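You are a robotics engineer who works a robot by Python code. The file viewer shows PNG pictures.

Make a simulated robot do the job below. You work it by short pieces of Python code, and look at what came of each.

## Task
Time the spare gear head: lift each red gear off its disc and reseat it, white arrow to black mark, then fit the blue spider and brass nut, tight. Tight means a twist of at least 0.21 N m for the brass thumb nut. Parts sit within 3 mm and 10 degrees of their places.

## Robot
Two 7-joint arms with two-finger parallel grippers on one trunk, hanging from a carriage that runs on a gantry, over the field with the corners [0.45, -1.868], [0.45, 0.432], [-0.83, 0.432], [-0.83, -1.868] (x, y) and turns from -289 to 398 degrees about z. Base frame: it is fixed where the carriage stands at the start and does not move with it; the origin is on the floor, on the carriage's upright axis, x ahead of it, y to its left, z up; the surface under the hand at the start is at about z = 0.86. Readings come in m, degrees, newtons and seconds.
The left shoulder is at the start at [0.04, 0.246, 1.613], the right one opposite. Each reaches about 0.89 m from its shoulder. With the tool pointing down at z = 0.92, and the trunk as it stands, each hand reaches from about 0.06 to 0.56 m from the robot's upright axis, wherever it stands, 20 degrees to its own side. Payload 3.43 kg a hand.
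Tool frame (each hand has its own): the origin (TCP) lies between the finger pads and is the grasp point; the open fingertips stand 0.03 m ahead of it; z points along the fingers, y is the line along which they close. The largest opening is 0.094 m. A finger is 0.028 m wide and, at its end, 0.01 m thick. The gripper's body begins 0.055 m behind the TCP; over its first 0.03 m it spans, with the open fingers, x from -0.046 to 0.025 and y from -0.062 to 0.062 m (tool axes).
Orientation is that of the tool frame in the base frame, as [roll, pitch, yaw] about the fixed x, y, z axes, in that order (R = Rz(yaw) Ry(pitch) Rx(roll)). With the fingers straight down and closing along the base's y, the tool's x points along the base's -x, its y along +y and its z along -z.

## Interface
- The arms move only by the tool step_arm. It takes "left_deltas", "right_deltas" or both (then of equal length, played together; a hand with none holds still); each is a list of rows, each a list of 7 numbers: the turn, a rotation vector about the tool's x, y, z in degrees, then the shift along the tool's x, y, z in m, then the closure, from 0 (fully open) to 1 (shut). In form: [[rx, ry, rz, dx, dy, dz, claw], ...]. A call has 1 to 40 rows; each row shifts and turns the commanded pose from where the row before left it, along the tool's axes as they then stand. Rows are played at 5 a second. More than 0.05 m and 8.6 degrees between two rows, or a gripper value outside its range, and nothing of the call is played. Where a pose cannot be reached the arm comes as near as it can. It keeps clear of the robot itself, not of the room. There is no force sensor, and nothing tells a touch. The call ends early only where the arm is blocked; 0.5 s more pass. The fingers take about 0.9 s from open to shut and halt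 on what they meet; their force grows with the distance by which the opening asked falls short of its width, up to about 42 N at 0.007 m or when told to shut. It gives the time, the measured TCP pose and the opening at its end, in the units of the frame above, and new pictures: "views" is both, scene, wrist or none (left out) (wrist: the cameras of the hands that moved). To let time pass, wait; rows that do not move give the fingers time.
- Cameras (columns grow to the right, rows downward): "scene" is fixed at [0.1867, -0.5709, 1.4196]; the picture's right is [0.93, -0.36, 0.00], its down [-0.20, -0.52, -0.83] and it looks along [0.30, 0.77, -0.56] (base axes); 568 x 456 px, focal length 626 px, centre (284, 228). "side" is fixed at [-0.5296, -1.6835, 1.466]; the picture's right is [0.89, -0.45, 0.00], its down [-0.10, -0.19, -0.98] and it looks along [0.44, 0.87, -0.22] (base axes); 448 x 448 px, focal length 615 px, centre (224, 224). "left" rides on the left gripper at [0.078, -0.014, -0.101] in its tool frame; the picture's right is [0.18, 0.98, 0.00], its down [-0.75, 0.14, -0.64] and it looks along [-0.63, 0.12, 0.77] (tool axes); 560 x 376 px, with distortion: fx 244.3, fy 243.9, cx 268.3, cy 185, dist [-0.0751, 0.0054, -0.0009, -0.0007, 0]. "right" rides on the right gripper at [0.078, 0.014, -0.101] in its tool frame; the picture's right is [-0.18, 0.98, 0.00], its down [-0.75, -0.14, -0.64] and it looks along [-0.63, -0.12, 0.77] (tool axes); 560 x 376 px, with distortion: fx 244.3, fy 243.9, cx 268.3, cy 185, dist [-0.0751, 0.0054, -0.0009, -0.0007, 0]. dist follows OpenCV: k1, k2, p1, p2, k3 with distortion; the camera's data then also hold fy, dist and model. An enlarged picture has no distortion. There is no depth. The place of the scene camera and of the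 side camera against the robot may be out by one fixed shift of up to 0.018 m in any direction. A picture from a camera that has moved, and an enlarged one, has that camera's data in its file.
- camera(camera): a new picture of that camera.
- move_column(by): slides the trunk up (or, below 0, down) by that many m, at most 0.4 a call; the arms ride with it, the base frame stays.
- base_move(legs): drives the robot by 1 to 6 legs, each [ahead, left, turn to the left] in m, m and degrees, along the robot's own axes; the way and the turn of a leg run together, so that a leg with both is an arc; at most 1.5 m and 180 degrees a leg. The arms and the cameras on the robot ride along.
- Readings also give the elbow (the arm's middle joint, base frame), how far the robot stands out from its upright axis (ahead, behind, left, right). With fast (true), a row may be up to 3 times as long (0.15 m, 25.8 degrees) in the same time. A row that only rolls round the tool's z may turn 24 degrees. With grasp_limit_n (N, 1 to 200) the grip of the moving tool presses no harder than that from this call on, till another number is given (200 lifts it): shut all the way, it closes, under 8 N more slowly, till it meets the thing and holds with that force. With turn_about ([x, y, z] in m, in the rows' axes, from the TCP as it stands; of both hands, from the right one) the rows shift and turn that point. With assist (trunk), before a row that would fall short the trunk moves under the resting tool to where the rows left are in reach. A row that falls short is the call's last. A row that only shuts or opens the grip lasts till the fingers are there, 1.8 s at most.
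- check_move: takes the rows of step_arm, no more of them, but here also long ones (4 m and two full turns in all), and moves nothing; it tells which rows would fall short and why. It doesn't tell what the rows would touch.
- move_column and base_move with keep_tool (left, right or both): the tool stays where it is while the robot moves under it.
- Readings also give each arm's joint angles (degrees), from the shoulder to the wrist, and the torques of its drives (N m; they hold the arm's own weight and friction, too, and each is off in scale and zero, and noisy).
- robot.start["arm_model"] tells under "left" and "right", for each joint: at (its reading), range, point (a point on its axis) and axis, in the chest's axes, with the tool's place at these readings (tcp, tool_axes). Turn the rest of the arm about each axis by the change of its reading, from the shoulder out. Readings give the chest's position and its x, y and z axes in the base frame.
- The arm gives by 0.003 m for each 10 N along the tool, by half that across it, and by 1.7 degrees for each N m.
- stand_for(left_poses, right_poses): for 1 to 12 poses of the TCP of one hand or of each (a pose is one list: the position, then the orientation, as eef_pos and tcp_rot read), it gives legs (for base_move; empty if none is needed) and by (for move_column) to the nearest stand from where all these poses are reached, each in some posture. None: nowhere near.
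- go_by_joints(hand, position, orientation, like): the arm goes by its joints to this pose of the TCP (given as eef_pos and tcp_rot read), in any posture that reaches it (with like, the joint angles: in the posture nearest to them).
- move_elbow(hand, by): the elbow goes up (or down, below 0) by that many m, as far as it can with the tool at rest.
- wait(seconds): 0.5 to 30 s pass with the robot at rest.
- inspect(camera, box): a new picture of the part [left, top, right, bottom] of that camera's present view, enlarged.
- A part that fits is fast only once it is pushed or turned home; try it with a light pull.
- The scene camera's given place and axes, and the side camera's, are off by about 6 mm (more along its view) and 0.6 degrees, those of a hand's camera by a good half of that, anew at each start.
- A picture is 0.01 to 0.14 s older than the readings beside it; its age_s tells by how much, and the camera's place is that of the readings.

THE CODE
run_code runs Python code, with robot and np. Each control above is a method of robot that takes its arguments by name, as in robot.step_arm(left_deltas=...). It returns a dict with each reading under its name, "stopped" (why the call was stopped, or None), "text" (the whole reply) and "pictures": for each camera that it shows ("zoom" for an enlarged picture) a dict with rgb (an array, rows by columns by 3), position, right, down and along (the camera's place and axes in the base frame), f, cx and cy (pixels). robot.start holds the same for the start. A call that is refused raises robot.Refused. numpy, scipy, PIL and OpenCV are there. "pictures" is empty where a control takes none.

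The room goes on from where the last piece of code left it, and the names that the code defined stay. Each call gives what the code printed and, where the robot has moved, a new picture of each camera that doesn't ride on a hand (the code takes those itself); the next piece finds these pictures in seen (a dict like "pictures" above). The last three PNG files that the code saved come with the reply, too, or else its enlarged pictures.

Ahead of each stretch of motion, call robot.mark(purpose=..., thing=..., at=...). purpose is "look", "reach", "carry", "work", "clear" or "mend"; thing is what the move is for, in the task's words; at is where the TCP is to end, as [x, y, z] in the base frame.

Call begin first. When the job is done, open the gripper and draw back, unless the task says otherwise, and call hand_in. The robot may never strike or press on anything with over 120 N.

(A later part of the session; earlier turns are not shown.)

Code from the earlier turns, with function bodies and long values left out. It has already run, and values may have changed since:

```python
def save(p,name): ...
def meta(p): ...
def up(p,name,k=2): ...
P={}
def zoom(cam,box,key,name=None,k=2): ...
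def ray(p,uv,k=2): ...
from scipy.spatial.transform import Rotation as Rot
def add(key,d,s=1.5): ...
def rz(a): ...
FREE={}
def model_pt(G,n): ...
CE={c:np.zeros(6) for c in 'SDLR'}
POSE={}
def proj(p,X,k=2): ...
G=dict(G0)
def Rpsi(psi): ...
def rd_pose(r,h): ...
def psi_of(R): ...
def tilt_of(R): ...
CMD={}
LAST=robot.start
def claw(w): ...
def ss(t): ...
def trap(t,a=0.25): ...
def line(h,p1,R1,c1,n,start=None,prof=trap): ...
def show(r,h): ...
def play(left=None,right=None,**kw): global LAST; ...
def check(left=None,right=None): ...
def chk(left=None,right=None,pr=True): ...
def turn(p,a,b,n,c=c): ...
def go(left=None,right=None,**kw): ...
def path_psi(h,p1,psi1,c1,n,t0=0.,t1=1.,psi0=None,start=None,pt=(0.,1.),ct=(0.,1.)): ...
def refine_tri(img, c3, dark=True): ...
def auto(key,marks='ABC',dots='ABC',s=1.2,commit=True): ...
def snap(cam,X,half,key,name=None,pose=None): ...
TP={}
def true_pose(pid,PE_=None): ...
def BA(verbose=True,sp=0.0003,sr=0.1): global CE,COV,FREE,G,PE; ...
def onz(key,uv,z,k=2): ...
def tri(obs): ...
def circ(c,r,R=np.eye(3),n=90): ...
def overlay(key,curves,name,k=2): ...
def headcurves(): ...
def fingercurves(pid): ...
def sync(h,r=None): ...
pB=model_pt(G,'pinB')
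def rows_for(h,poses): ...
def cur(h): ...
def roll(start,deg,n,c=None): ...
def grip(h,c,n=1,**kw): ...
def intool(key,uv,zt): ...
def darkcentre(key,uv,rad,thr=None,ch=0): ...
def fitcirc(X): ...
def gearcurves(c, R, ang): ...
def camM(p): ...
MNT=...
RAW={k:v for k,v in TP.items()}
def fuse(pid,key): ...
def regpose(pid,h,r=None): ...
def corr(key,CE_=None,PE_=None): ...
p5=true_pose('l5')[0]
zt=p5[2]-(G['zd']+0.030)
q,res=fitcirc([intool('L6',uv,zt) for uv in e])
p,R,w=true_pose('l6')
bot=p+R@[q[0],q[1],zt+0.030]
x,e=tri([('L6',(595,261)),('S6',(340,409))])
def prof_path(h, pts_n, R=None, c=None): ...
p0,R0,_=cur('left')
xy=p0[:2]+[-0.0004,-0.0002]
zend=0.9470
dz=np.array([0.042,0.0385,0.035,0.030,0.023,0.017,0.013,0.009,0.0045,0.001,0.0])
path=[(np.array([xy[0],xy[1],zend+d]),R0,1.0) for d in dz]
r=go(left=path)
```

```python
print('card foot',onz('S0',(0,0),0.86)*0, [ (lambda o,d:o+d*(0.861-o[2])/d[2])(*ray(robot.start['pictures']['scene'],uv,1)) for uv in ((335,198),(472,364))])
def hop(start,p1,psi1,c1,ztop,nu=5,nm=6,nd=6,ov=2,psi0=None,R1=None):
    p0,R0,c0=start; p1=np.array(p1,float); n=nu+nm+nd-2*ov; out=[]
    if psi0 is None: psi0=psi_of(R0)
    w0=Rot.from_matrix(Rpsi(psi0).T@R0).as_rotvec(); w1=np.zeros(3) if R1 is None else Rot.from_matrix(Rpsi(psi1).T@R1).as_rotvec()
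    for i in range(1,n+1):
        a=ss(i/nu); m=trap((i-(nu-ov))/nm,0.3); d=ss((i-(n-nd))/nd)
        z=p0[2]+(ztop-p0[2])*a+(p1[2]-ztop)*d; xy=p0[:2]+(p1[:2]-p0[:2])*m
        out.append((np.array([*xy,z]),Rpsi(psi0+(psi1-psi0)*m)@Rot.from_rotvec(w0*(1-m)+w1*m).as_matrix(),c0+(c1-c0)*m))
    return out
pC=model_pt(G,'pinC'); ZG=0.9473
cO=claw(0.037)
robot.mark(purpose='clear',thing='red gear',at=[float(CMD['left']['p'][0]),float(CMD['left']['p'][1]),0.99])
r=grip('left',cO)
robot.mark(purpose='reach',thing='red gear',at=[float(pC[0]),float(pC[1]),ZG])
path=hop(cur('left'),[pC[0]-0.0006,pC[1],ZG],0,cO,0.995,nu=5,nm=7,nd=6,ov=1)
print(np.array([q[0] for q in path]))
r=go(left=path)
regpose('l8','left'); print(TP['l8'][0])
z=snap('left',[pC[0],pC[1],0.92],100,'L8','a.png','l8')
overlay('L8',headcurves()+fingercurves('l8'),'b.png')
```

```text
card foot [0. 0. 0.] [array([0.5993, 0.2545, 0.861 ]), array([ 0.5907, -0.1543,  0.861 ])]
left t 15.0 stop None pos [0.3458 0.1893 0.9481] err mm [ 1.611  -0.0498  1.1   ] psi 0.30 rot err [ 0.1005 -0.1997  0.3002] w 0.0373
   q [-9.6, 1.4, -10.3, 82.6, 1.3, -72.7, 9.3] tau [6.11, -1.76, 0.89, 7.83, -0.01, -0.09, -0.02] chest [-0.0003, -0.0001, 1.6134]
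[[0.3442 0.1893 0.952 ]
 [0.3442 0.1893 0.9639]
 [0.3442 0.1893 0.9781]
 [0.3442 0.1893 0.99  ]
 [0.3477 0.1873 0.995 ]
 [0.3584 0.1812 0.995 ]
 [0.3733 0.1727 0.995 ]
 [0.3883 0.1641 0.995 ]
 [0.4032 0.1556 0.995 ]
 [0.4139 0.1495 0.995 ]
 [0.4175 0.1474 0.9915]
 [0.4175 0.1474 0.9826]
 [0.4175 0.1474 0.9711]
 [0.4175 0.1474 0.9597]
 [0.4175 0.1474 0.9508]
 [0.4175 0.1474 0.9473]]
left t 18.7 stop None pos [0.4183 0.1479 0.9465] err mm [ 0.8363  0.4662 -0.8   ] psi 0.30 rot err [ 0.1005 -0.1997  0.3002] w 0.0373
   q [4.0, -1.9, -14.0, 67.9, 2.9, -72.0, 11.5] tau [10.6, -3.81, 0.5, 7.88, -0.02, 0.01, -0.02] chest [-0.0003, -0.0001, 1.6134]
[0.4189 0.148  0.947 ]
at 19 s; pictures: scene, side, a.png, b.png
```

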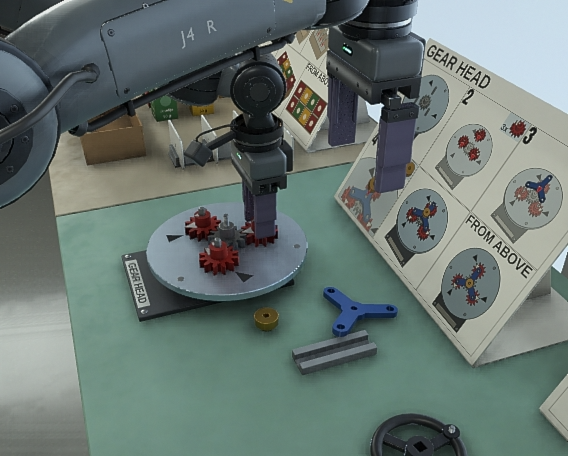

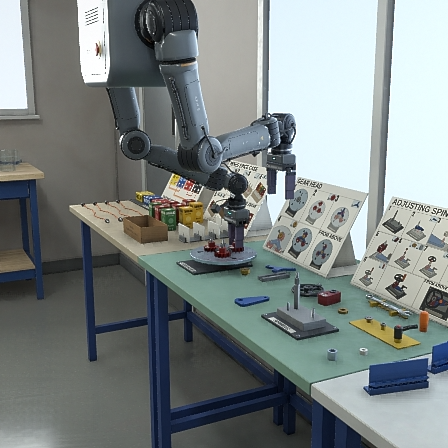

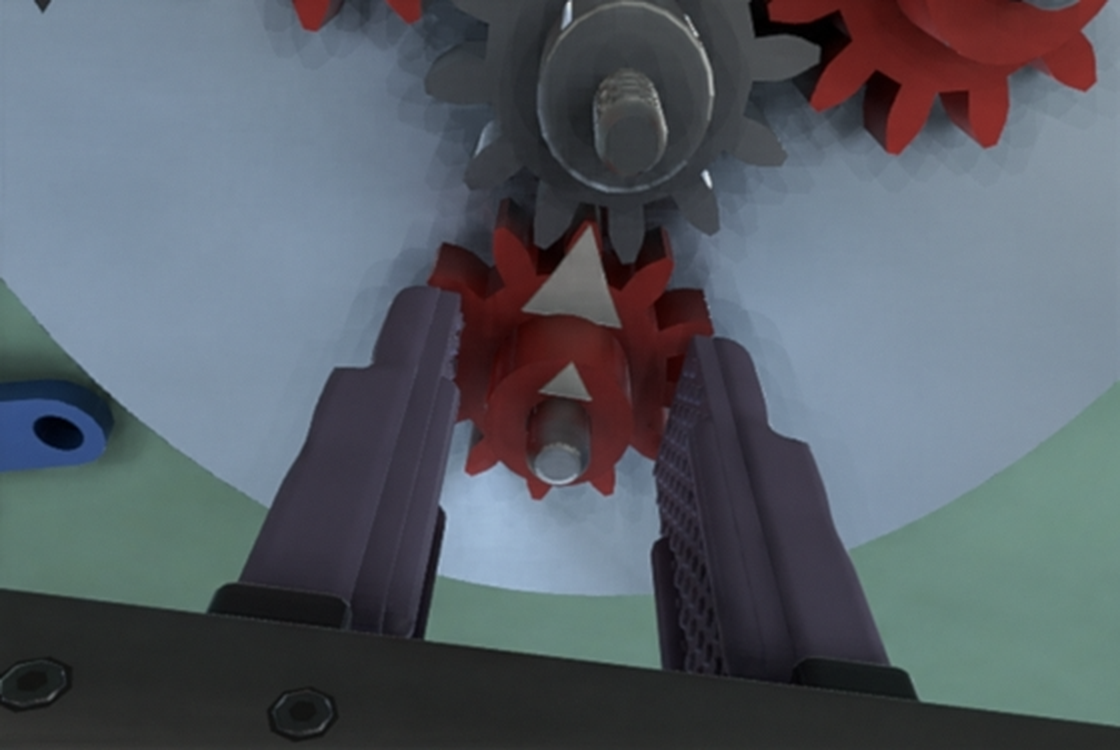

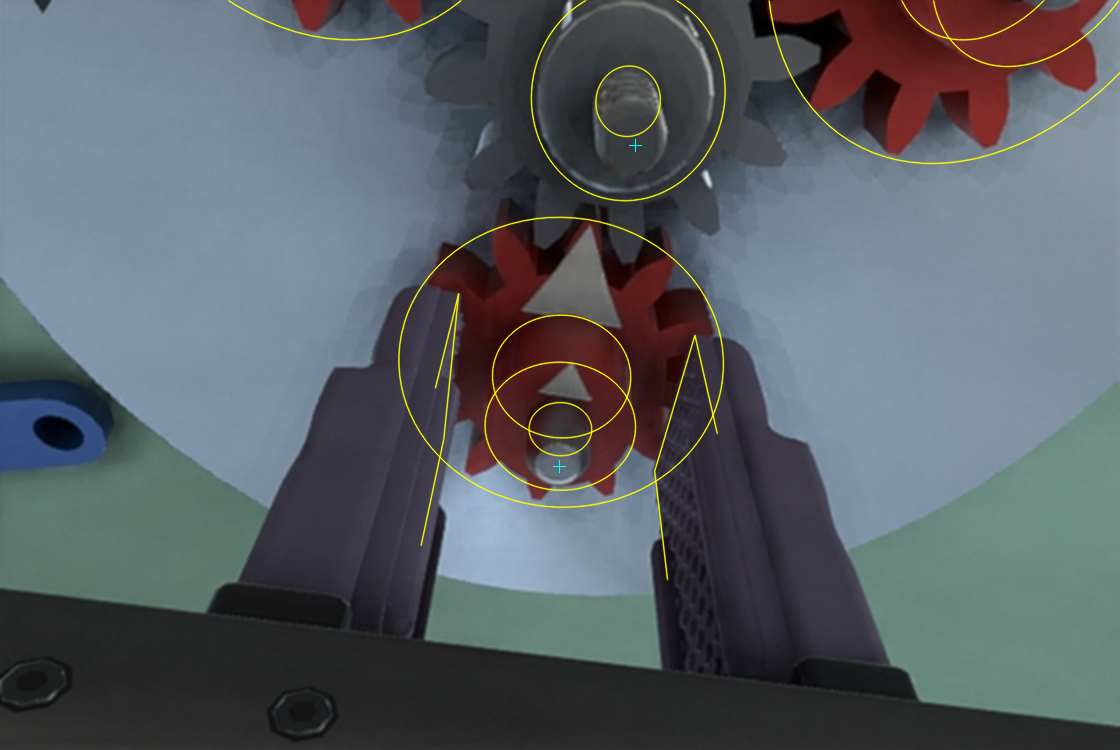

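```python
add('L8',dict(pinC=(557,463),stud=(631,146),mA1=(43,11),h1=(58,431)),2)
add('L7',dict(pinB=(556,495),stud=(130,661),dB=(941,478),mB0=(608,76)),2)
BA(False,sp=0.0006,sr=0.1)
p,R,w=true_pose('l8'); pC=model_pt(G,'pinC'); off=R.T@(pC-[0,0,0.02]-p); print('pin in tool',off*1000,'true-cmd',(p-CMD['left']['p'])*1000)
p7=true_pose('l7')[0]; print('l7',p7)
assert np.hypot(*off[:2])<0.0016
robot.mark(purpose='reach',thing='red gear',at=[float(v) for v in CMD['left']['p']])
r=grip('left',1.0,grasp_limit_n=25)
assert 0.021<r['left_grip_width']<0.025
p0,R0,_=cur('left')
robot.mark(purpose='carry',thing='red gear',at=[float(v) for v in p0])
path=line('left',p0+[0,0,0.045],R0,1.0,8)
path+=roll(path[-1],-120,8)
r=go(left=path)
regpose('l9','left'); print(TP['l9'][0])
z=zoom('left',[150,20,400,190],'L9','a.png'); POSE['L9']='l9'
z=zoom('scene',[205,165,295,255],'S9','b.png')
```

```text
cost 65.4 n 202
cx=0.3694(0.0003) cy=0.1473(0.0003) th=-0.0178(0.1629) Rp=0.0487(0.0001) zd=0.9014(0.0005) zp=0.9417(0.0005) zs=0.9497(0.0005) ma=60.0870(0.1782) m0=0.0297(0.0002) m1=0.0539(0.0002) mw=0.0099(0.0001) dr=0.0999(0.0003) da=-24.9149(0.1235) fw=0.0139(0.0003) fg=0.0010(0.0001)
pin in tool [ 0.8436 -0.8742 25.8291] true-cmd [1.4331 0.7058 0.1949]
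l7 [0.3451 0.1893 0.9472]
left t 19.6 stop None pos [0.4183 0.1477 0.9465] err mm [ 0.8363  0.2662 -0.8   ] psi 0.30 rot err [ 0.1005 -0.1997  0.3002] w 0.0228
   q [4.0, -1.9, -14.0, 67.9, 2.9, -72.0, 11.5] tau [9.99, -3.05, 0.75, 7.89, -0.07, -0.07, -0.03] chest [-0.0003, -0.0001, 1.6134]
left t 23.2 stop None pos [0.4189 0.149  0.9934] err mm [1.4363 1.5662 1.1   ] psi -120.00 rot err [-0.4598 -0.1964  0.001 ] w 0.0232
   q [11.2, 10.8, -22.6, 72.4, -52.3, -71.5, -48.2] tau [11.23, -0.91, 2.75, 7.22, 0.1, 0.01, 0.06] chest [-0.0003, -0.0001, 1.6134]
[0.4182 0.1484 0.9928]
at 23 s; pictures: scene, side, a.png, b.png
```

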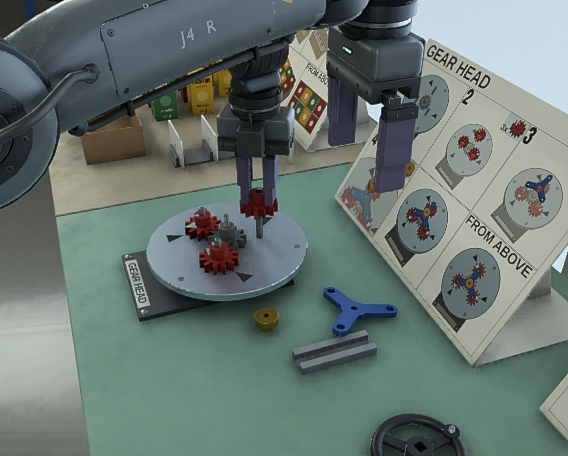

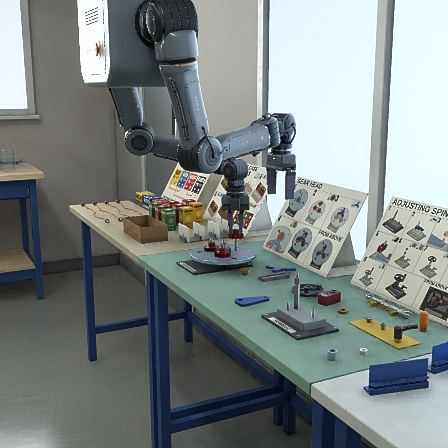

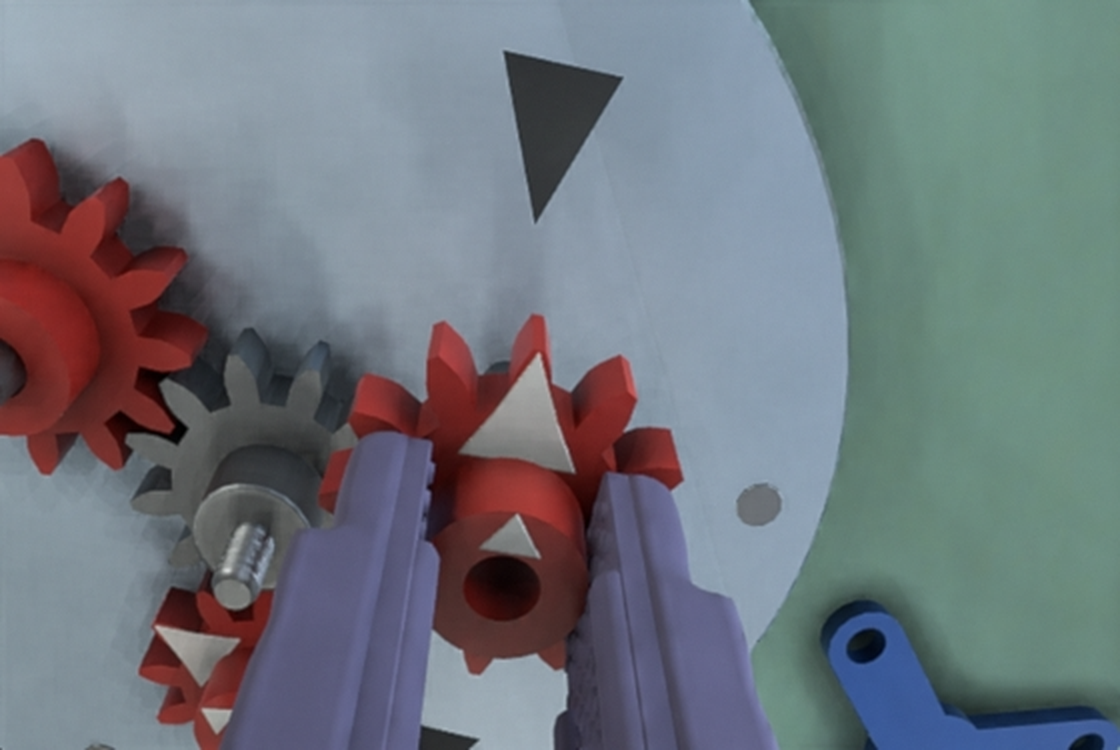

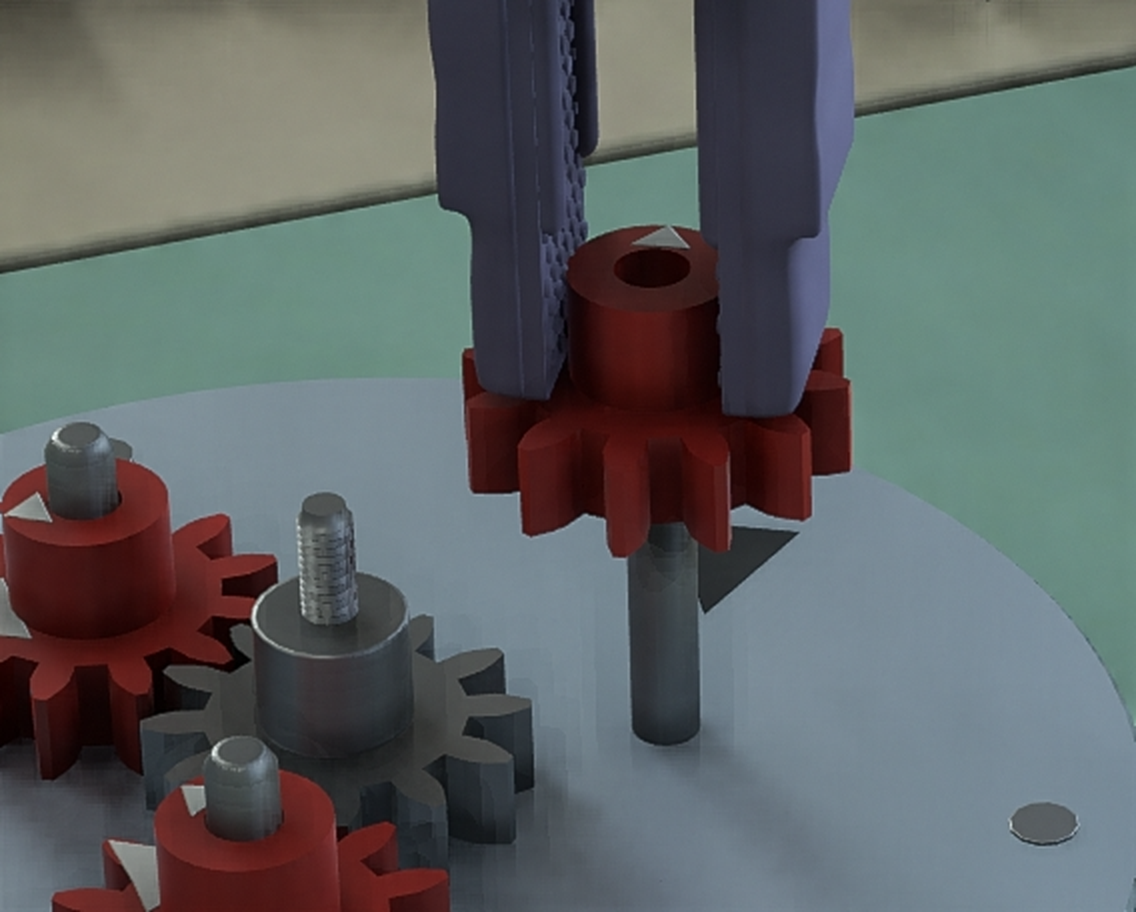

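```python
auto('L9',marks='C')
add('L9',dict(stud=(234,594),dC=(759,504),h1=(866,645),mA1=(479,739)),1.5)
add('S9',dict(mC0=(705,613),mC2=(799,533),dC=(1043,822),stud=(324,504),pinB=(78,436),pinA=(241,752)),2.5)
BA(False,sp=0.0006,sr=0.1)
def bore(key,uv,gp,pin,tip,rad=(24,48)):
    zt=true_pose(gp)[0][2]-(G['zd']+0.030)
    e=darkcentre(key,uv,rad); q,res=fitcirc([intool(key,u,zt) for u in e]); print('zt',zt,'bore in tool mm',q*1000,res*1000)
    p,R,w=true_pose(POSE[key]); bot=p+R@[q[0],q[1],zt+0.030]; d=bot-model_pt(G,pin)
    a=p+R@intool(key,tip,zt+0.016)-bot
    print('bottom - pin',d*1000,'arrow',np.degrees(np.arctan2(a[1],a[0])),np.hypot(*a[:2]),'tilt',tilt_of(R),'true-cmd',(p-CMD['left']['p'])*1000)
    return d
d=bore('L9',(502,588),'l8','pinC',(538,355))
x,e=tri([('L9',(502,588)),('S9',(652,268))]); print((x-model_pt(G,'pinC'))*1000,e)
```

```text
L9 C score 89 q 0.06 shift [ 0.4483 -0.4713] ok
cost 69.7 n 228
cx=0.3695(0.0003) cy=0.1473(0.0003) th=-0.0011(0.1552) Rp=0.0488(0.0001) zd=0.9013(0.0005) zp=0.9417(0.0005) zs=0.9497(0.0005) ma=60.0717(0.1667) m0=0.0297(0.0001) m1=0.0539(0.0002) mw=0.0099(0.0001) dr=0.0999(0.0003) da=-24.9194(0.1165) fw=0.0139(0.0003) fg=0.0010(0.0001)
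zt 0.016152813412890876 bore in tool mm [ 1.0013 -0.0082  5.2636] 0.06604688581881646
bottom - pin [0.4688 1.6536 5.0524] arrow 60.126950604626636 0.026754187593269894 tilt [-0.1802  0.4844] true-cmd [0.5841 1.0121 0.5628]
[ 0.2536  1.8124 34.7554] [0.0001 0.0001]
at 23 s; pictures: none, as the robot has not moved
```

```python
def seat(h,pid,d,zend,lever=0.046,k=0.7,yaw=0.):
    p0,R0,_=cur(h); _,R,_=true_pose(pid); t=tilt_of(R)*k
    Q=Rot.from_rotvec([t[1],-t[0],yaw],degrees=True).as_matrix()
    xy=p0[:2]-np.array(d[:2])-np.radians(t)*lever
    dz=np.array([0.0435,0.0415,0.0385,0.035,0.030,0.023,0.017,0.013,0.009,0.0045,0.001,0.0])
    robot.mark(purpose='carry',thing='red gear',at=[float(xy[0]),float(xy[1]),zend])
    return go(**{h:[(np.array([xy[0],xy[1],zend+z]),Q@R0,1.0) for z in dz]})
r=seat('left','l9',[0.0004,0.0017],0.9468)
regpose('l10','left'); print(TP['l10'][0])
z=zoom('left',[150,20,400,190],'L10','a.png'); POSE['L10']='l10'
z=zoom('scene',[215,185,300,255],'S10','b.png')
overlay('S10',gearcurves([*model_pt(G,'pinC')[:2],G['zd']],np.eye(3),0),'b.png')
```

```text
left t 25.9 stop None pos [0.4189 0.1465 0.9471] err mm [1.735  1.0384 0.3   ] psi -119.90 rot err [-0.4021 -0.4363  0.0989] w 0.0232
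   q [14.6, 12.1, -31.9, 63.0, -41.7, -62.9, -52.1] tau [12.25, -0.66, 3.53, 6.93, 0.01, -0.13, 0.03] chest [-0.0003, -0.0001, 1.6134]
[0.4185 0.1462 0.9473]
at 26 s; pictures: scene, side, a.png, b.png
```

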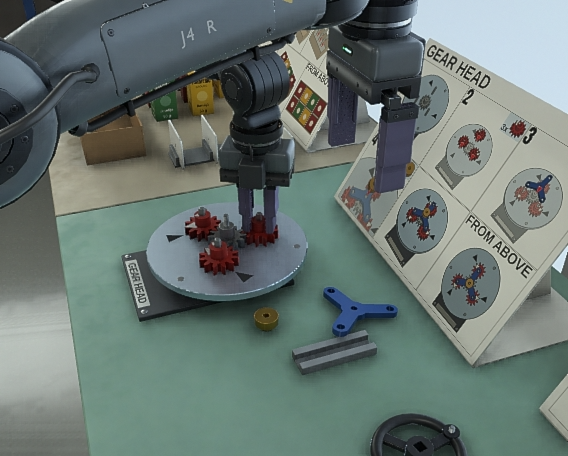

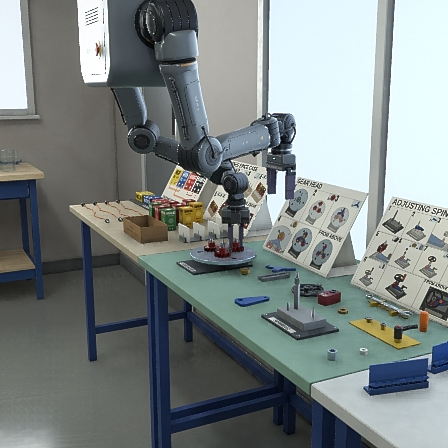

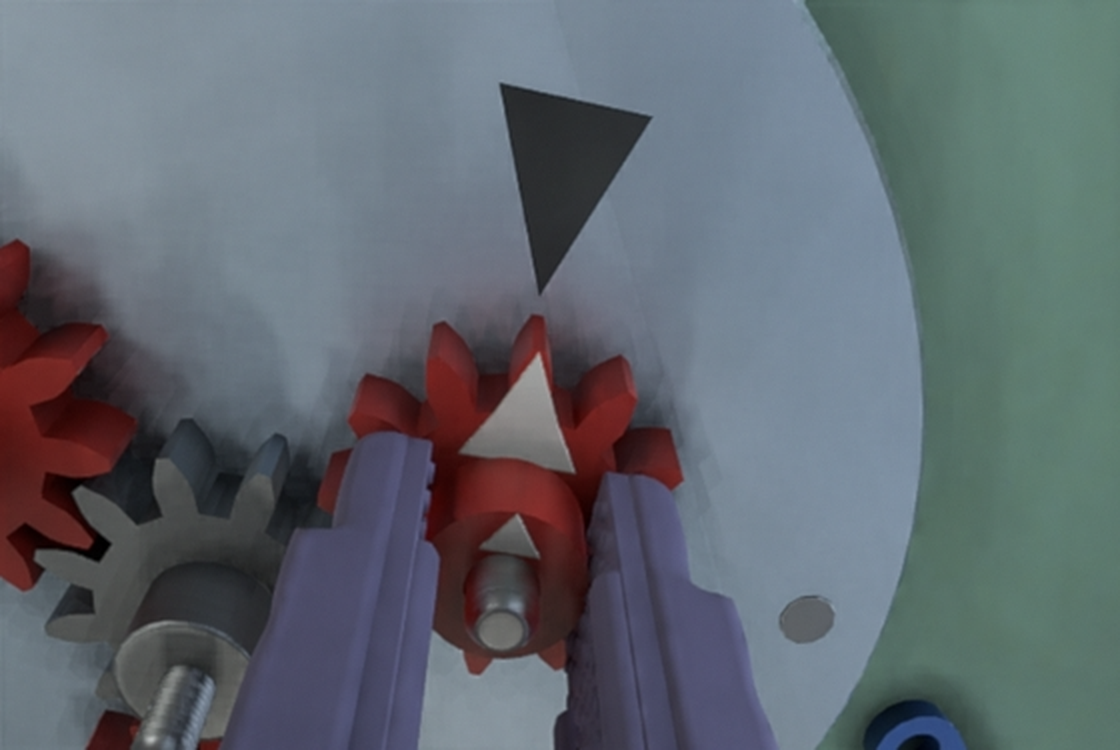

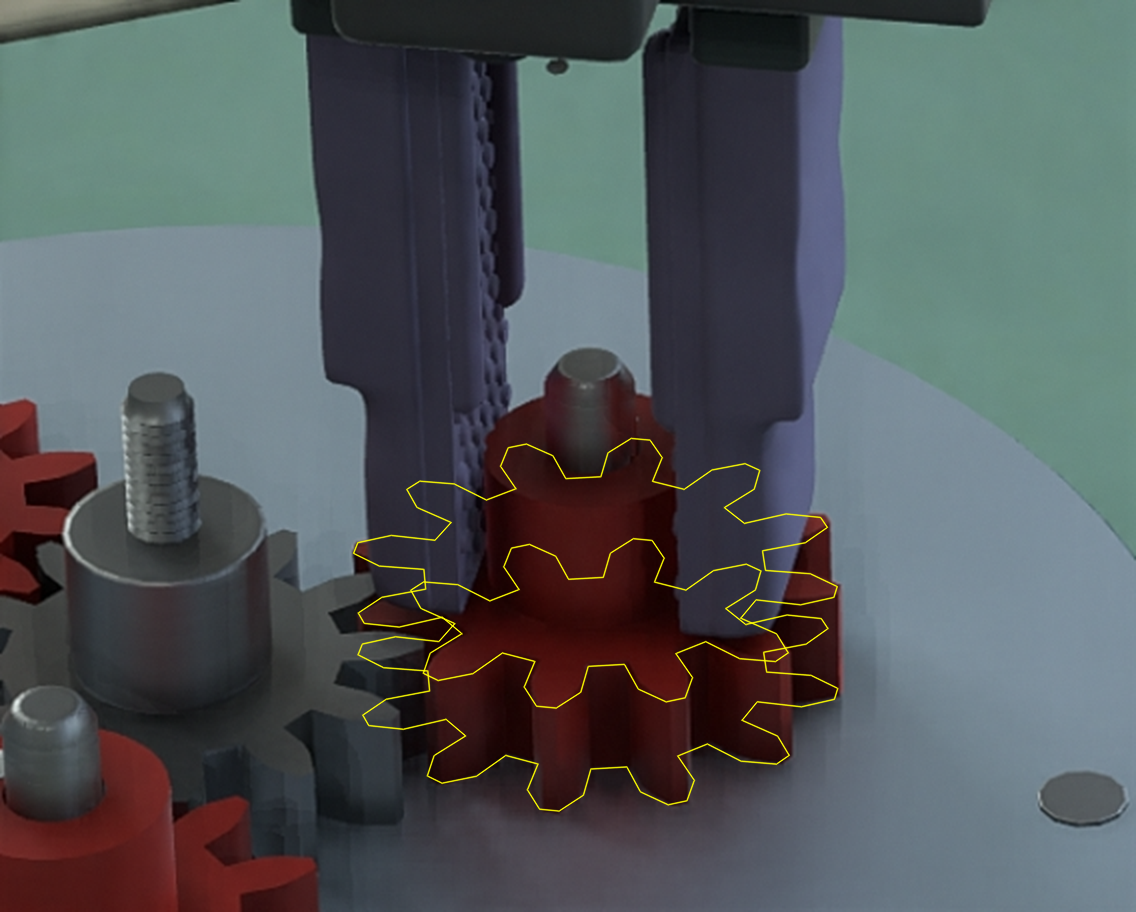

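```python
pA=model_pt(G,'pinA')
robot.mark(purpose='clear',thing='red gear',at=[float(CMD['left']['p'][0]),float(CMD['left']['p'][1]),0.99])
r=grip('left',cO)
robot.mark(purpose='reach',thing='red gear',at=[float(pA[0]),float(pA[1]),ZG])
path=hop(cur('left'),[pA[0]-0.0009,pA[1]-0.0007,0.9471],-120,cO,0.995,nu=5,nm=7,nd=6,ov=1,R1=CMD['left']['R'])
r=go(left=path)
regpose('l11','left'); print(TP['l11'][0])
z=zoom('left',[150,20,400,190],'L11','a.png'); POSE['L11']='l11'
print(intool('L11',proj(corr('L11'),pA),TP['l11'][0][2]-G['zp'])*1000, proj(corr('L11'),pA))
```

```text
left t 26.6 stop None pos [0.4193 0.1464 0.9472] err mm [2.135  0.9384 0.4   ] psi -119.90 rot err [-0.1525 -0.0031  0.1003] w 0.0369
   q [14.9, 11.8, -31.6, 62.4, -42.1, -63.3, -52.1] tau [12.04, -0.1, 3.08, 7.12, 0.03, -0.12, 0.05] chest [-0.0003, -0.0001, 1.6134]
left t 30.3 stop None pos [0.3455 0.105  0.9473] err mm [1.3136 0.6482 0.2   ] psi -119.90 rot err [-0.1026  0.0836  0.1006] w 0.0369
   q [7.3, 13.8, -38.6, 74.2, -40.6, -66.1, -43.8] tau [9.67, -1.71, 2.55, 6.82, 0.08, -0.04, -0.05] chest [-0.0003, -0.0001, 1.6134]
[0.3451 0.1047 0.9471]
[ 0.3308 -0.1612  5.4639] [498.9532 636.9979]
at 30 s; pictures: scene, side, a.png
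```

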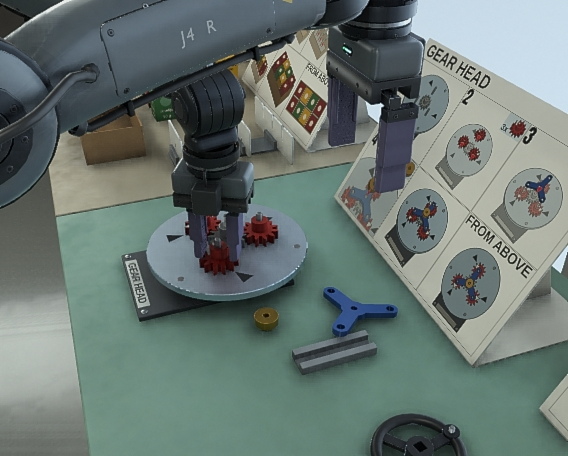

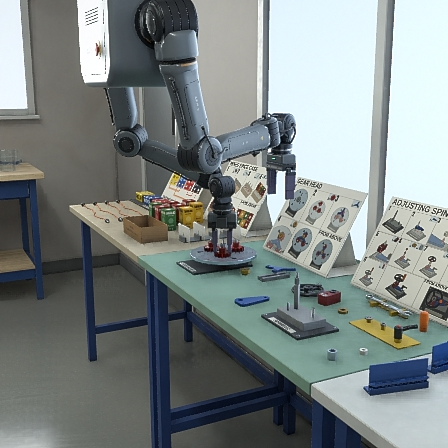

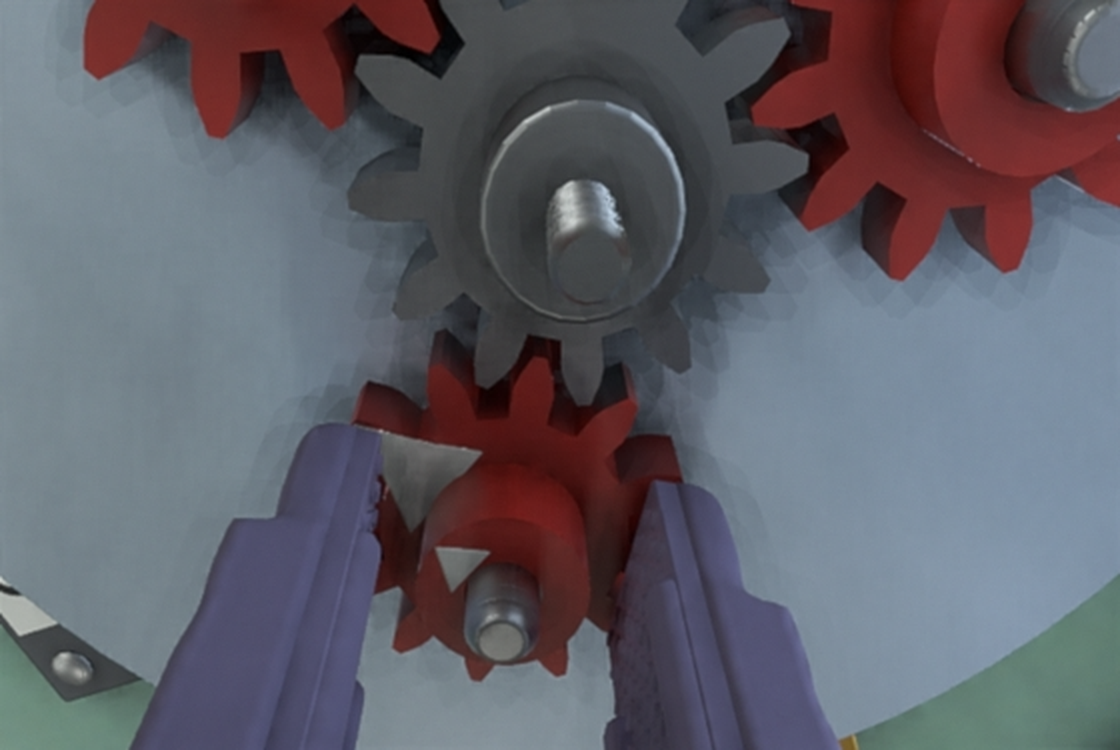

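```python
add('L11',dict(pinA=(501,640),stud=(589,268)),2)
auto('L10',marks='C'); add('L10',dict(pinC=(501,629),dC=(807,619)),1.5)
robot.mark(purpose='reach',thing='red gear',at=[float(v) for v in CMD['left']['p']])
p0,R0,_=cur('left')
path=line('left',p0+[0,0,0.045],R0,1.0,8,start=(p0,R0,1.0))
path+=roll(path[-1],180,11)
t=chk(path); assert t.strip()=='every row is in reach'
r=grip('left',1.0,grasp_limit_n=25)
assert 0.021<r['left_grip_width']<0.025
robot.mark(purpose='carry',thing='red gear',at=[float(v) for v in p0])
r=go(left=path)
regpose('l12','left'); print(TP['l12'][0])
z=zoom('left',[150,20,400,190],'L12','a.png'); POSE['L12']='l12'
z=zoom('scene',[170,190,265,290],'S12','b.png')
```

```text
L10 C score 78 q 0.05 shift [ 3.0023 -1.8196] ok
every row is in reach
left t 31.4 stop None pos [0.345  0.1051 0.9468] err mm [ 0.8136  0.7482 -0.3   ] psi -119.90 rot err [-0.1525 -0.0031  0.1003] w 0.0231
   q [7.2, 13.8, -38.5, 74.3, -40.7, -66.3, -43.7] tau [9.32, -1.14, 2.52, 7.13, 0.07, -0.06, 0.03] chest [-0.0003, -0.0001, 1.6134]
left t 35.7 stop None pos [0.3455 0.1053 0.993 ] err mm [1.3136 0.9482 0.9   ] psi 60.10 rot err [ 0.1574 -0.0662  0.1007] w 0.0231
   q [-7.2, -3.9, -25.1, 85.4, 36.9, -78.4, 48.4] tau [6.9, -4.86, -0.76, 7.91, -0.06, -0.14, -0.03] chest [-0.0002, -0.0001, 1.6139]
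[0.3459 0.1045 0.993 ]
at 36 s; pictures: scene, side, a.png, b.png
```

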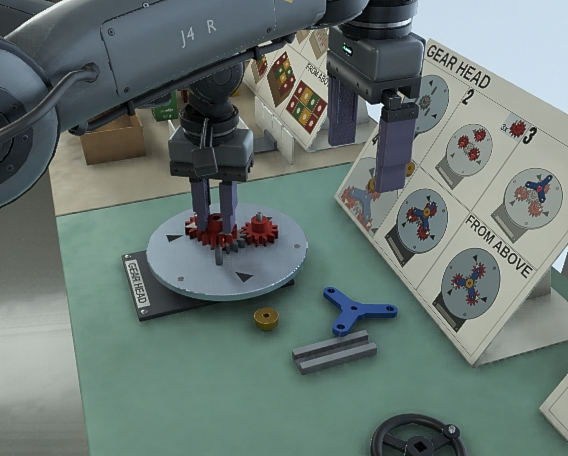

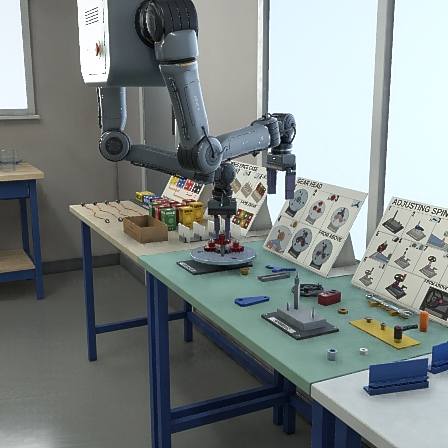

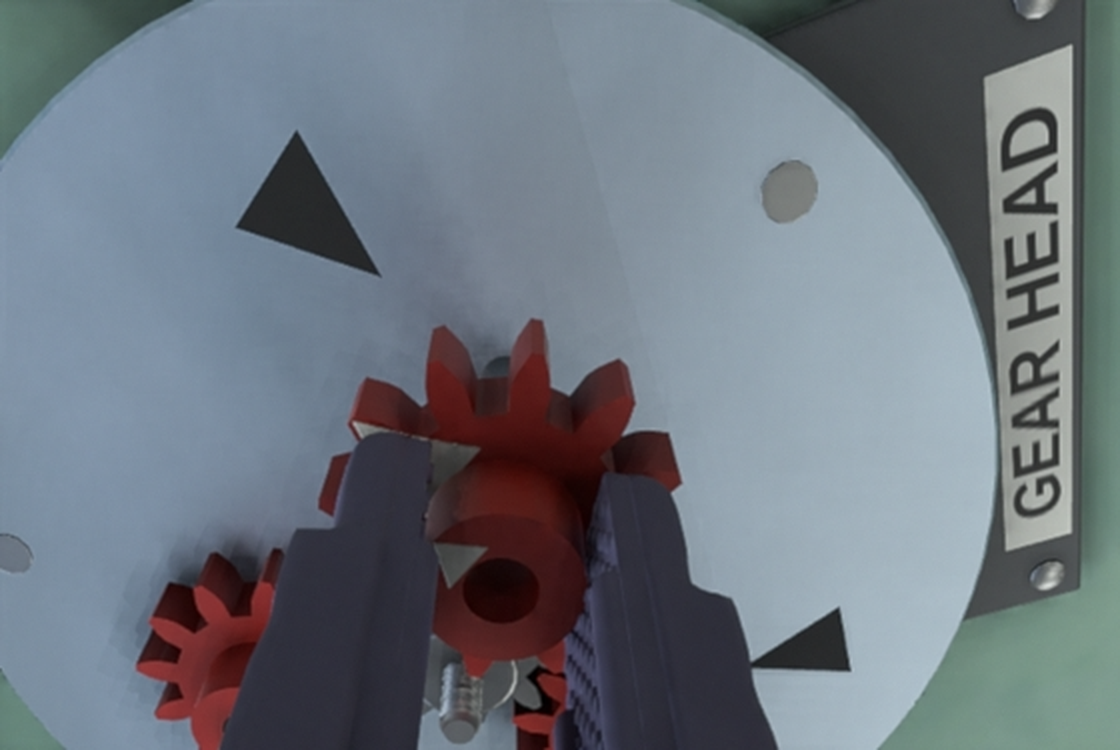

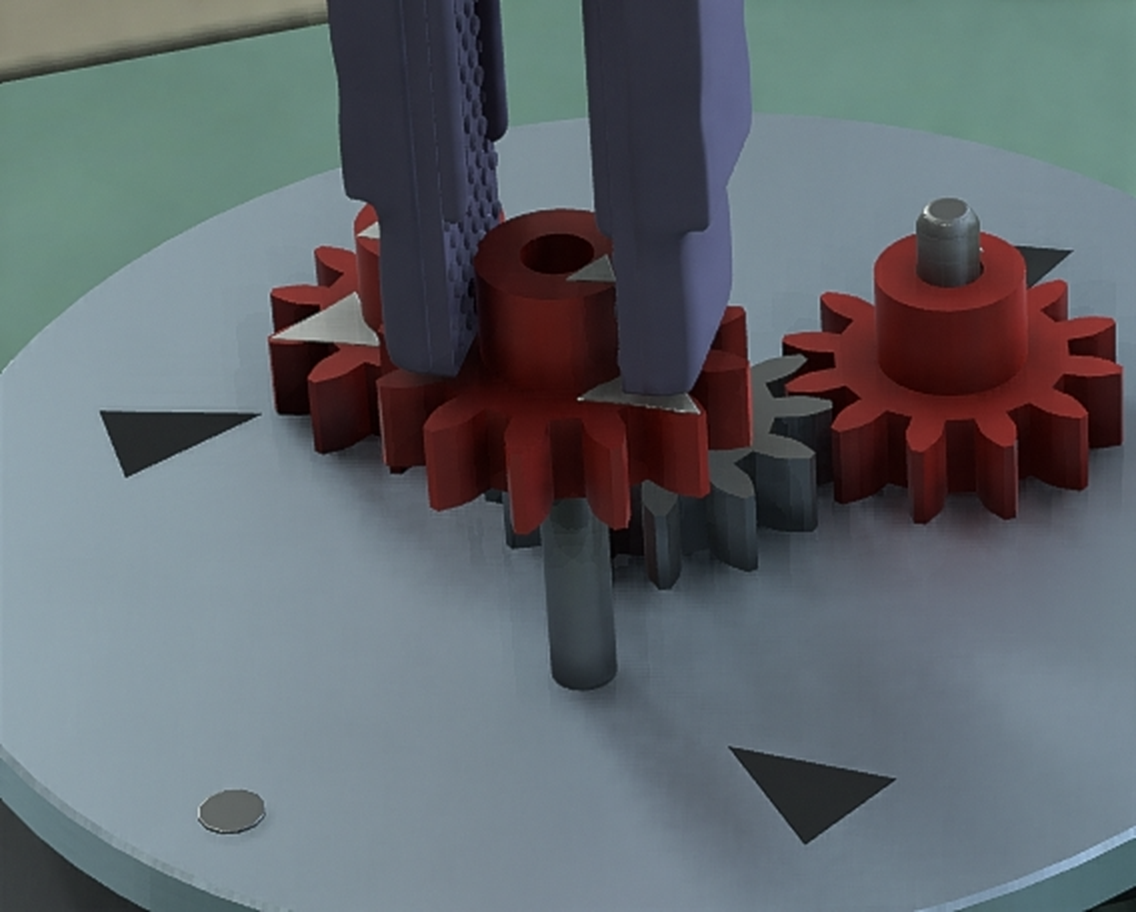

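```python
auto('L12',marks='A')
add('L12',dict(stud=(459,729),dA=(789,191),mB1=(850,671),mB2=(840,607)),1.5)
BA(False,sp=0.0006,sr=0.1)
d=bore('L12',(501,591),'l11','pinA',(354,423))
x,e=tri([('L12',(501,591)),('S12',(557,254))]); print((x-model_pt(G,'pinA'))*1000,e)
```

```text
L12 A score 84 q 0.06 shift [-1.7734 -0.9918] ok
cost 76.4 n 256
cx=0.3696(0.0002) cy=0.1472(0.0002) th=0.0464(0.1443) Rp=0.0488(0.0001) zd=0.9014(0.0005) zp=0.9417(0.0004) zs=0.9497(0.0004) ma=60.0537(0.1508) m0=0.0297(0.0001) m1=0.0540(0.0002) mw=0.0099(0.0001) dr=0.1000(0.0002) da=-24.9386(0.1072) fw=0.0138(0.0003) fg=0.0010(0.0001)
zt 0.015558399369092868 bore in tool mm [ 0.8386 -0.2274  5.2849] 0.05422079388827782
bottom - pin [ 0.1481 -0.6055  5.415 ] arrow -59.59813925630987 0.026529484625465678 tilt [ 0.093  -0.3943] true-cmd [1.5221 0.4328 0.5957]
[ 0.3894  0.1642 33.9041] [0.0001 0.0001]
at 36 s; pictures: none, as the robot has not moved
```

```python
r=seat('left','l12',[0.0003,-0.0001],0.9466)
regpose('l13','left'); print(TP['l13'][0])
z=zoom('left',[150,20,400,190],'L13','a.png'); POSE['L13']='l13'
z=zoom('scene',[170,200,265,290],'S13','b.png')
overlay('S13',gearcurves([*model_pt(G,'pinA')[:2],G['zd']],np.eye(3),0),'b.png')
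```

```text
left t 38.2 stop None pos [0.3463 0.1055 0.9475] err mm [2.4659 0.8266 0.9   ] psi 60.10 rot err [-0.436  -0.3078  0.1009] w 0.0231
   q [-6.8, -8.8, -17.5, 76.3, 30.3, -69.4, 47.9] tau [6.69, -5.85, -0.99, 6.77, 0.08, -0.01, 0.06] chest [-0.0003, -0.0001, 1.6139]
[0.3464 0.1051 0.9479]
at 38 s; pictures: scene, side, a.png, b.png
```

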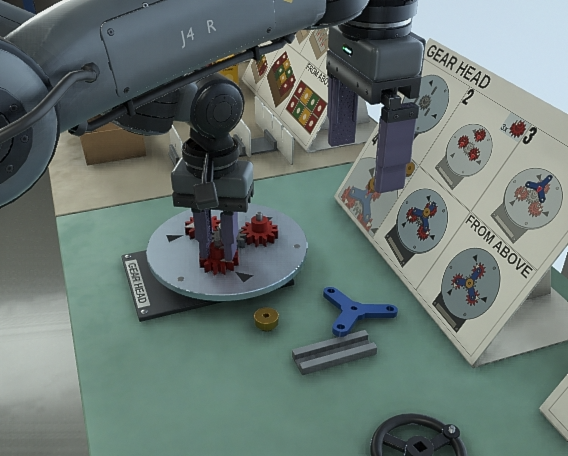

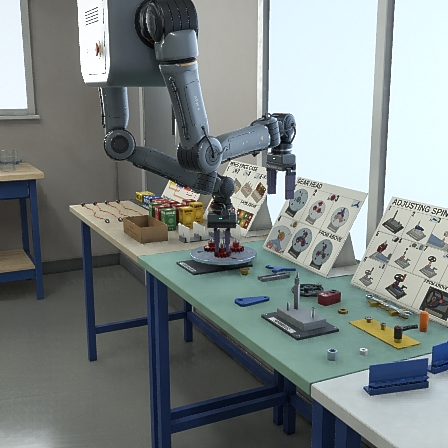

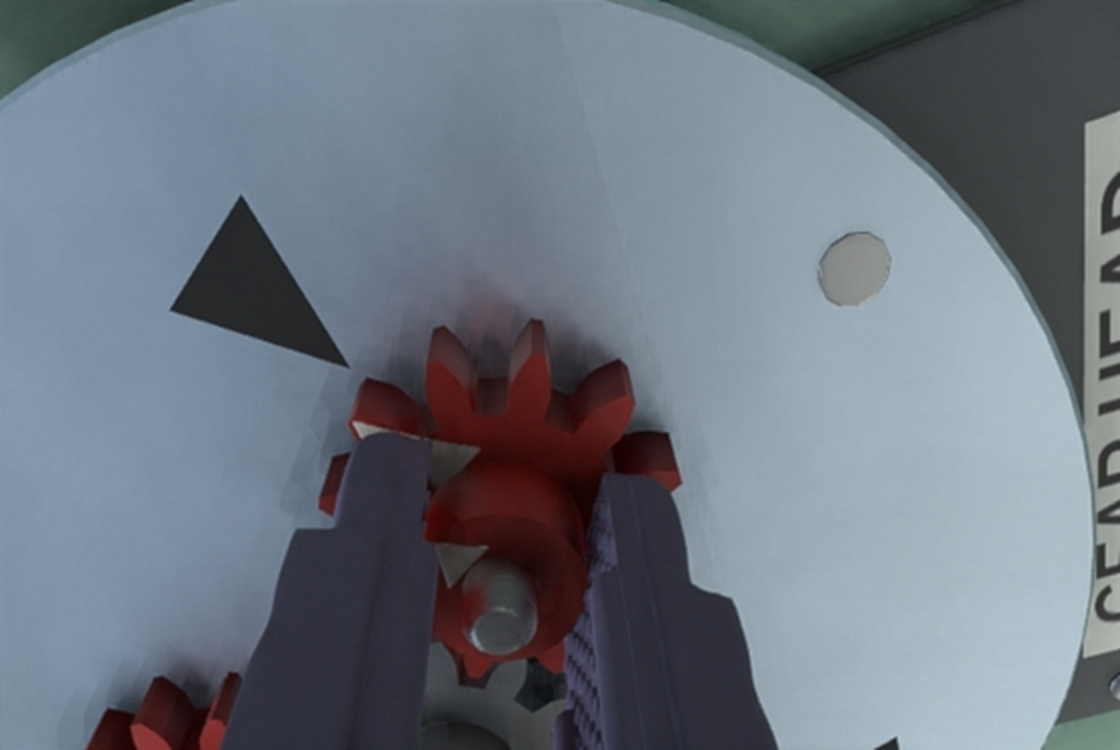

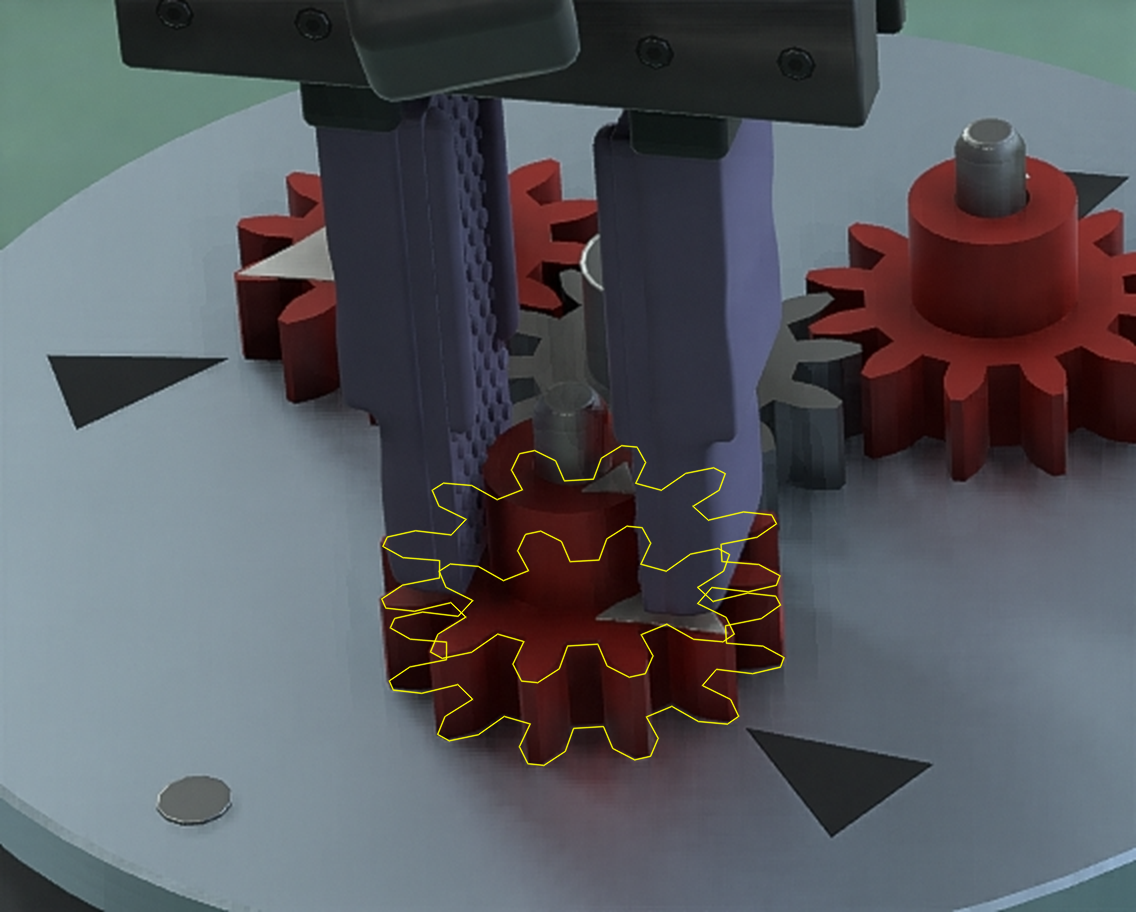

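```python
auto('L13',marks='A'); add('L13',dict(dA=(854,268)),1.5)
BA(True,sp=0.0006,sr=0.1)
H=[FREE['h%d'%i] for i in range(4)]
n=np.cross(H[2]-H[1],H[3]-H[1]); n/=np.linalg.norm(n); n*=np.sign(n[2]); print('normal',n,np.degrees(np.arccos(n[2])))
for i in (1,2,3): d=H[i]-H[0]; print(i,np.linalg.norm(d),np.degrees(np.arctan2(d[1],d[0])),d@n)
def spiderframe(H,arm=3):
    n=np.cross(H[2]-H[1],H[3]-H[1]); n/=np.linalg.norm(n); n*=np.sign(n[2])
    c=(H[0]+H[1]+H[2]+H[3])/4; x=H[arm]-c; x-=n*(x@n); x/=np.linalg.norm(x); return c,np.array([x,np.cross(n,x),n]).T
def spidercurves(c,R,hw=0.0095,th=0.008,rb=0.0165,Rp=0.0488,bottom=True):
    o=[]
    for k in range(3):
        a0=np.arcsin(hw/rb); pts=[[rb*np.cos(a0),-hw,0]]+[[Rp+hw*np.cos(a),hw*np.sin(a),0] for a in np.linspace(-np.pi/2,np.pi/2,15)]+[[rb*np.cos(a),rb*np.sin(a),0] for a in np.linspace(a0,2*np.pi/3-a0,8)]
        o+=list(np.array(pts)@rz(120*k).T)
    o=np.array(o+[o[0]]); cs=[c+o@R.T]
    if bottom: cs.append(c+(o-[0,0,th])@R.T)
    for k in range(3): cs.append(circ(c+R@rz(120*k)@[Rp,0,0],0.0056,R))
    cs.append(circ(c,0.0046,R)); return cs
cS,RS=spiderframe(H)
z=zoom('scene',[312,275,408,352],'S14'); overlay('S14',spidercurves(cS,RS),'a.png')
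overlay('R1',spidercurves(cS,RS),'b.png')
N=FREE['nut']
z=zoom('side',[228,262,275,285],'D14')
overlay('D14',[circ(N,0.016),circ(N-[0,0,0.012],0.016),circ(N-[0,0,0.018],0.010)]+spidercurves(cS,RS),'c.png')
```

```text
L13 A score 86 q 0.05 shift [-4.3041 -0.9043] ok
cost 79.8 n 264
cx=0.3697(0.0002) cy=0.1471(0.0002) th=0.0766(0.1424) Rp=0.0488(0.0001) zd=0.9014(0.0005) zp=0.9417(0.0004) zs=0.9498(0.0004) ma=60.0556(0.1485) m0=0.0297(0.0001) m1=0.0540(0.0002) mw=0.0099(0.0001) dr=0.1000(0.0002) da=-24.9357(0.1061) fw=0.0138(0.0003) fg=0.0010(0.0001)
b1 [ 0.3907 -0.056   0.8706]
b2 [ 0.3905 -0.0896  0.8708]
b3 [ 0.4898 -0.0892  0.8704]
b4 [ 0.4901 -0.0562  0.8705]
h0 [ 0.4942 -0.015   0.8722]
h1 [0.4827 0.0326 0.8684]
h2 [ 0.459  -0.0483  0.8795]
h3 [ 0.5409 -0.029   0.8687]
nut [0.3794 0.0072 0.8775]
S [-1.9039  1.4918 -1.7724] [ 0.3695 -0.2751 -0.2589]
D [-3.7808  5.6703 -4.2417] [-0.1393 -0.2485  0.1872]
L [1.8335 3.6363 0.1626] [-0.2449  0.4518  0.1232]
R [ 0.7466  0.6857 -0.6512] [-0.1946  0.3329 -0.0432]
pose l0 [-0.0377  0.2706 -0.0542] [0.0003 0.0344 0.0449]
pose l10 [-0.5211 -0.1376  0.167 ] [ 0.0011  0.0079 -0.0119]
pose l11 [ 0.1926  0.1988 -0.1409] [ 0.0008  0.0004 -0.0056]
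pose l12 [-0.1004  0.189  -0.2566] [-0.0088 -0.0201  0.0225]
pose l13 [-0.7106  0.5608 -0.2694] [ 0.0188  0.025  -0.0283]
pose l2 [ 0.7587 -0.8501  0.6161] [-0.0261 -0.0279  0.0102]
pose l4 [ 0.3584 -0.2017 -0.1495] [ 0.0438 -0.0161 -0.0287]
pose l5 [ 0.3509 -0.0411 -0.3635] [-0.0071 -0.0116  0.0028]
pose l6 [-0.5688 -0.0321 -0.2783] [0.0286 0.015  0.0132]
pose l7 [-0.1425  0.0002 -0.0056] [-0.0002 -0.0216 -0.0279]
pose l8 [ 0.2315 -0.0127  0.527 ] [-0.0229 -0.0219  0.0356]
pose l9 [0.1927 0.0192 0.169 ] [-0.0303 -0.0116 -0.0225]
pose r0 [0.014  0.0412 0.0541] [ 0.0192 -0.0232  0.0258]
normal [0.1057 0.1044 0.9889] 8.545733674353846
1 0.049112096942811274 103.57442621720243 -5.6379877147798036e-05
2 0.048977558887880614 -136.54574003663188 -5.637987714779847e-05
3 0.048895169119151 -16.65697731168266 -5.6379877147798903e-05
at 38 s; pictures: a.png, b.png, c.png
```

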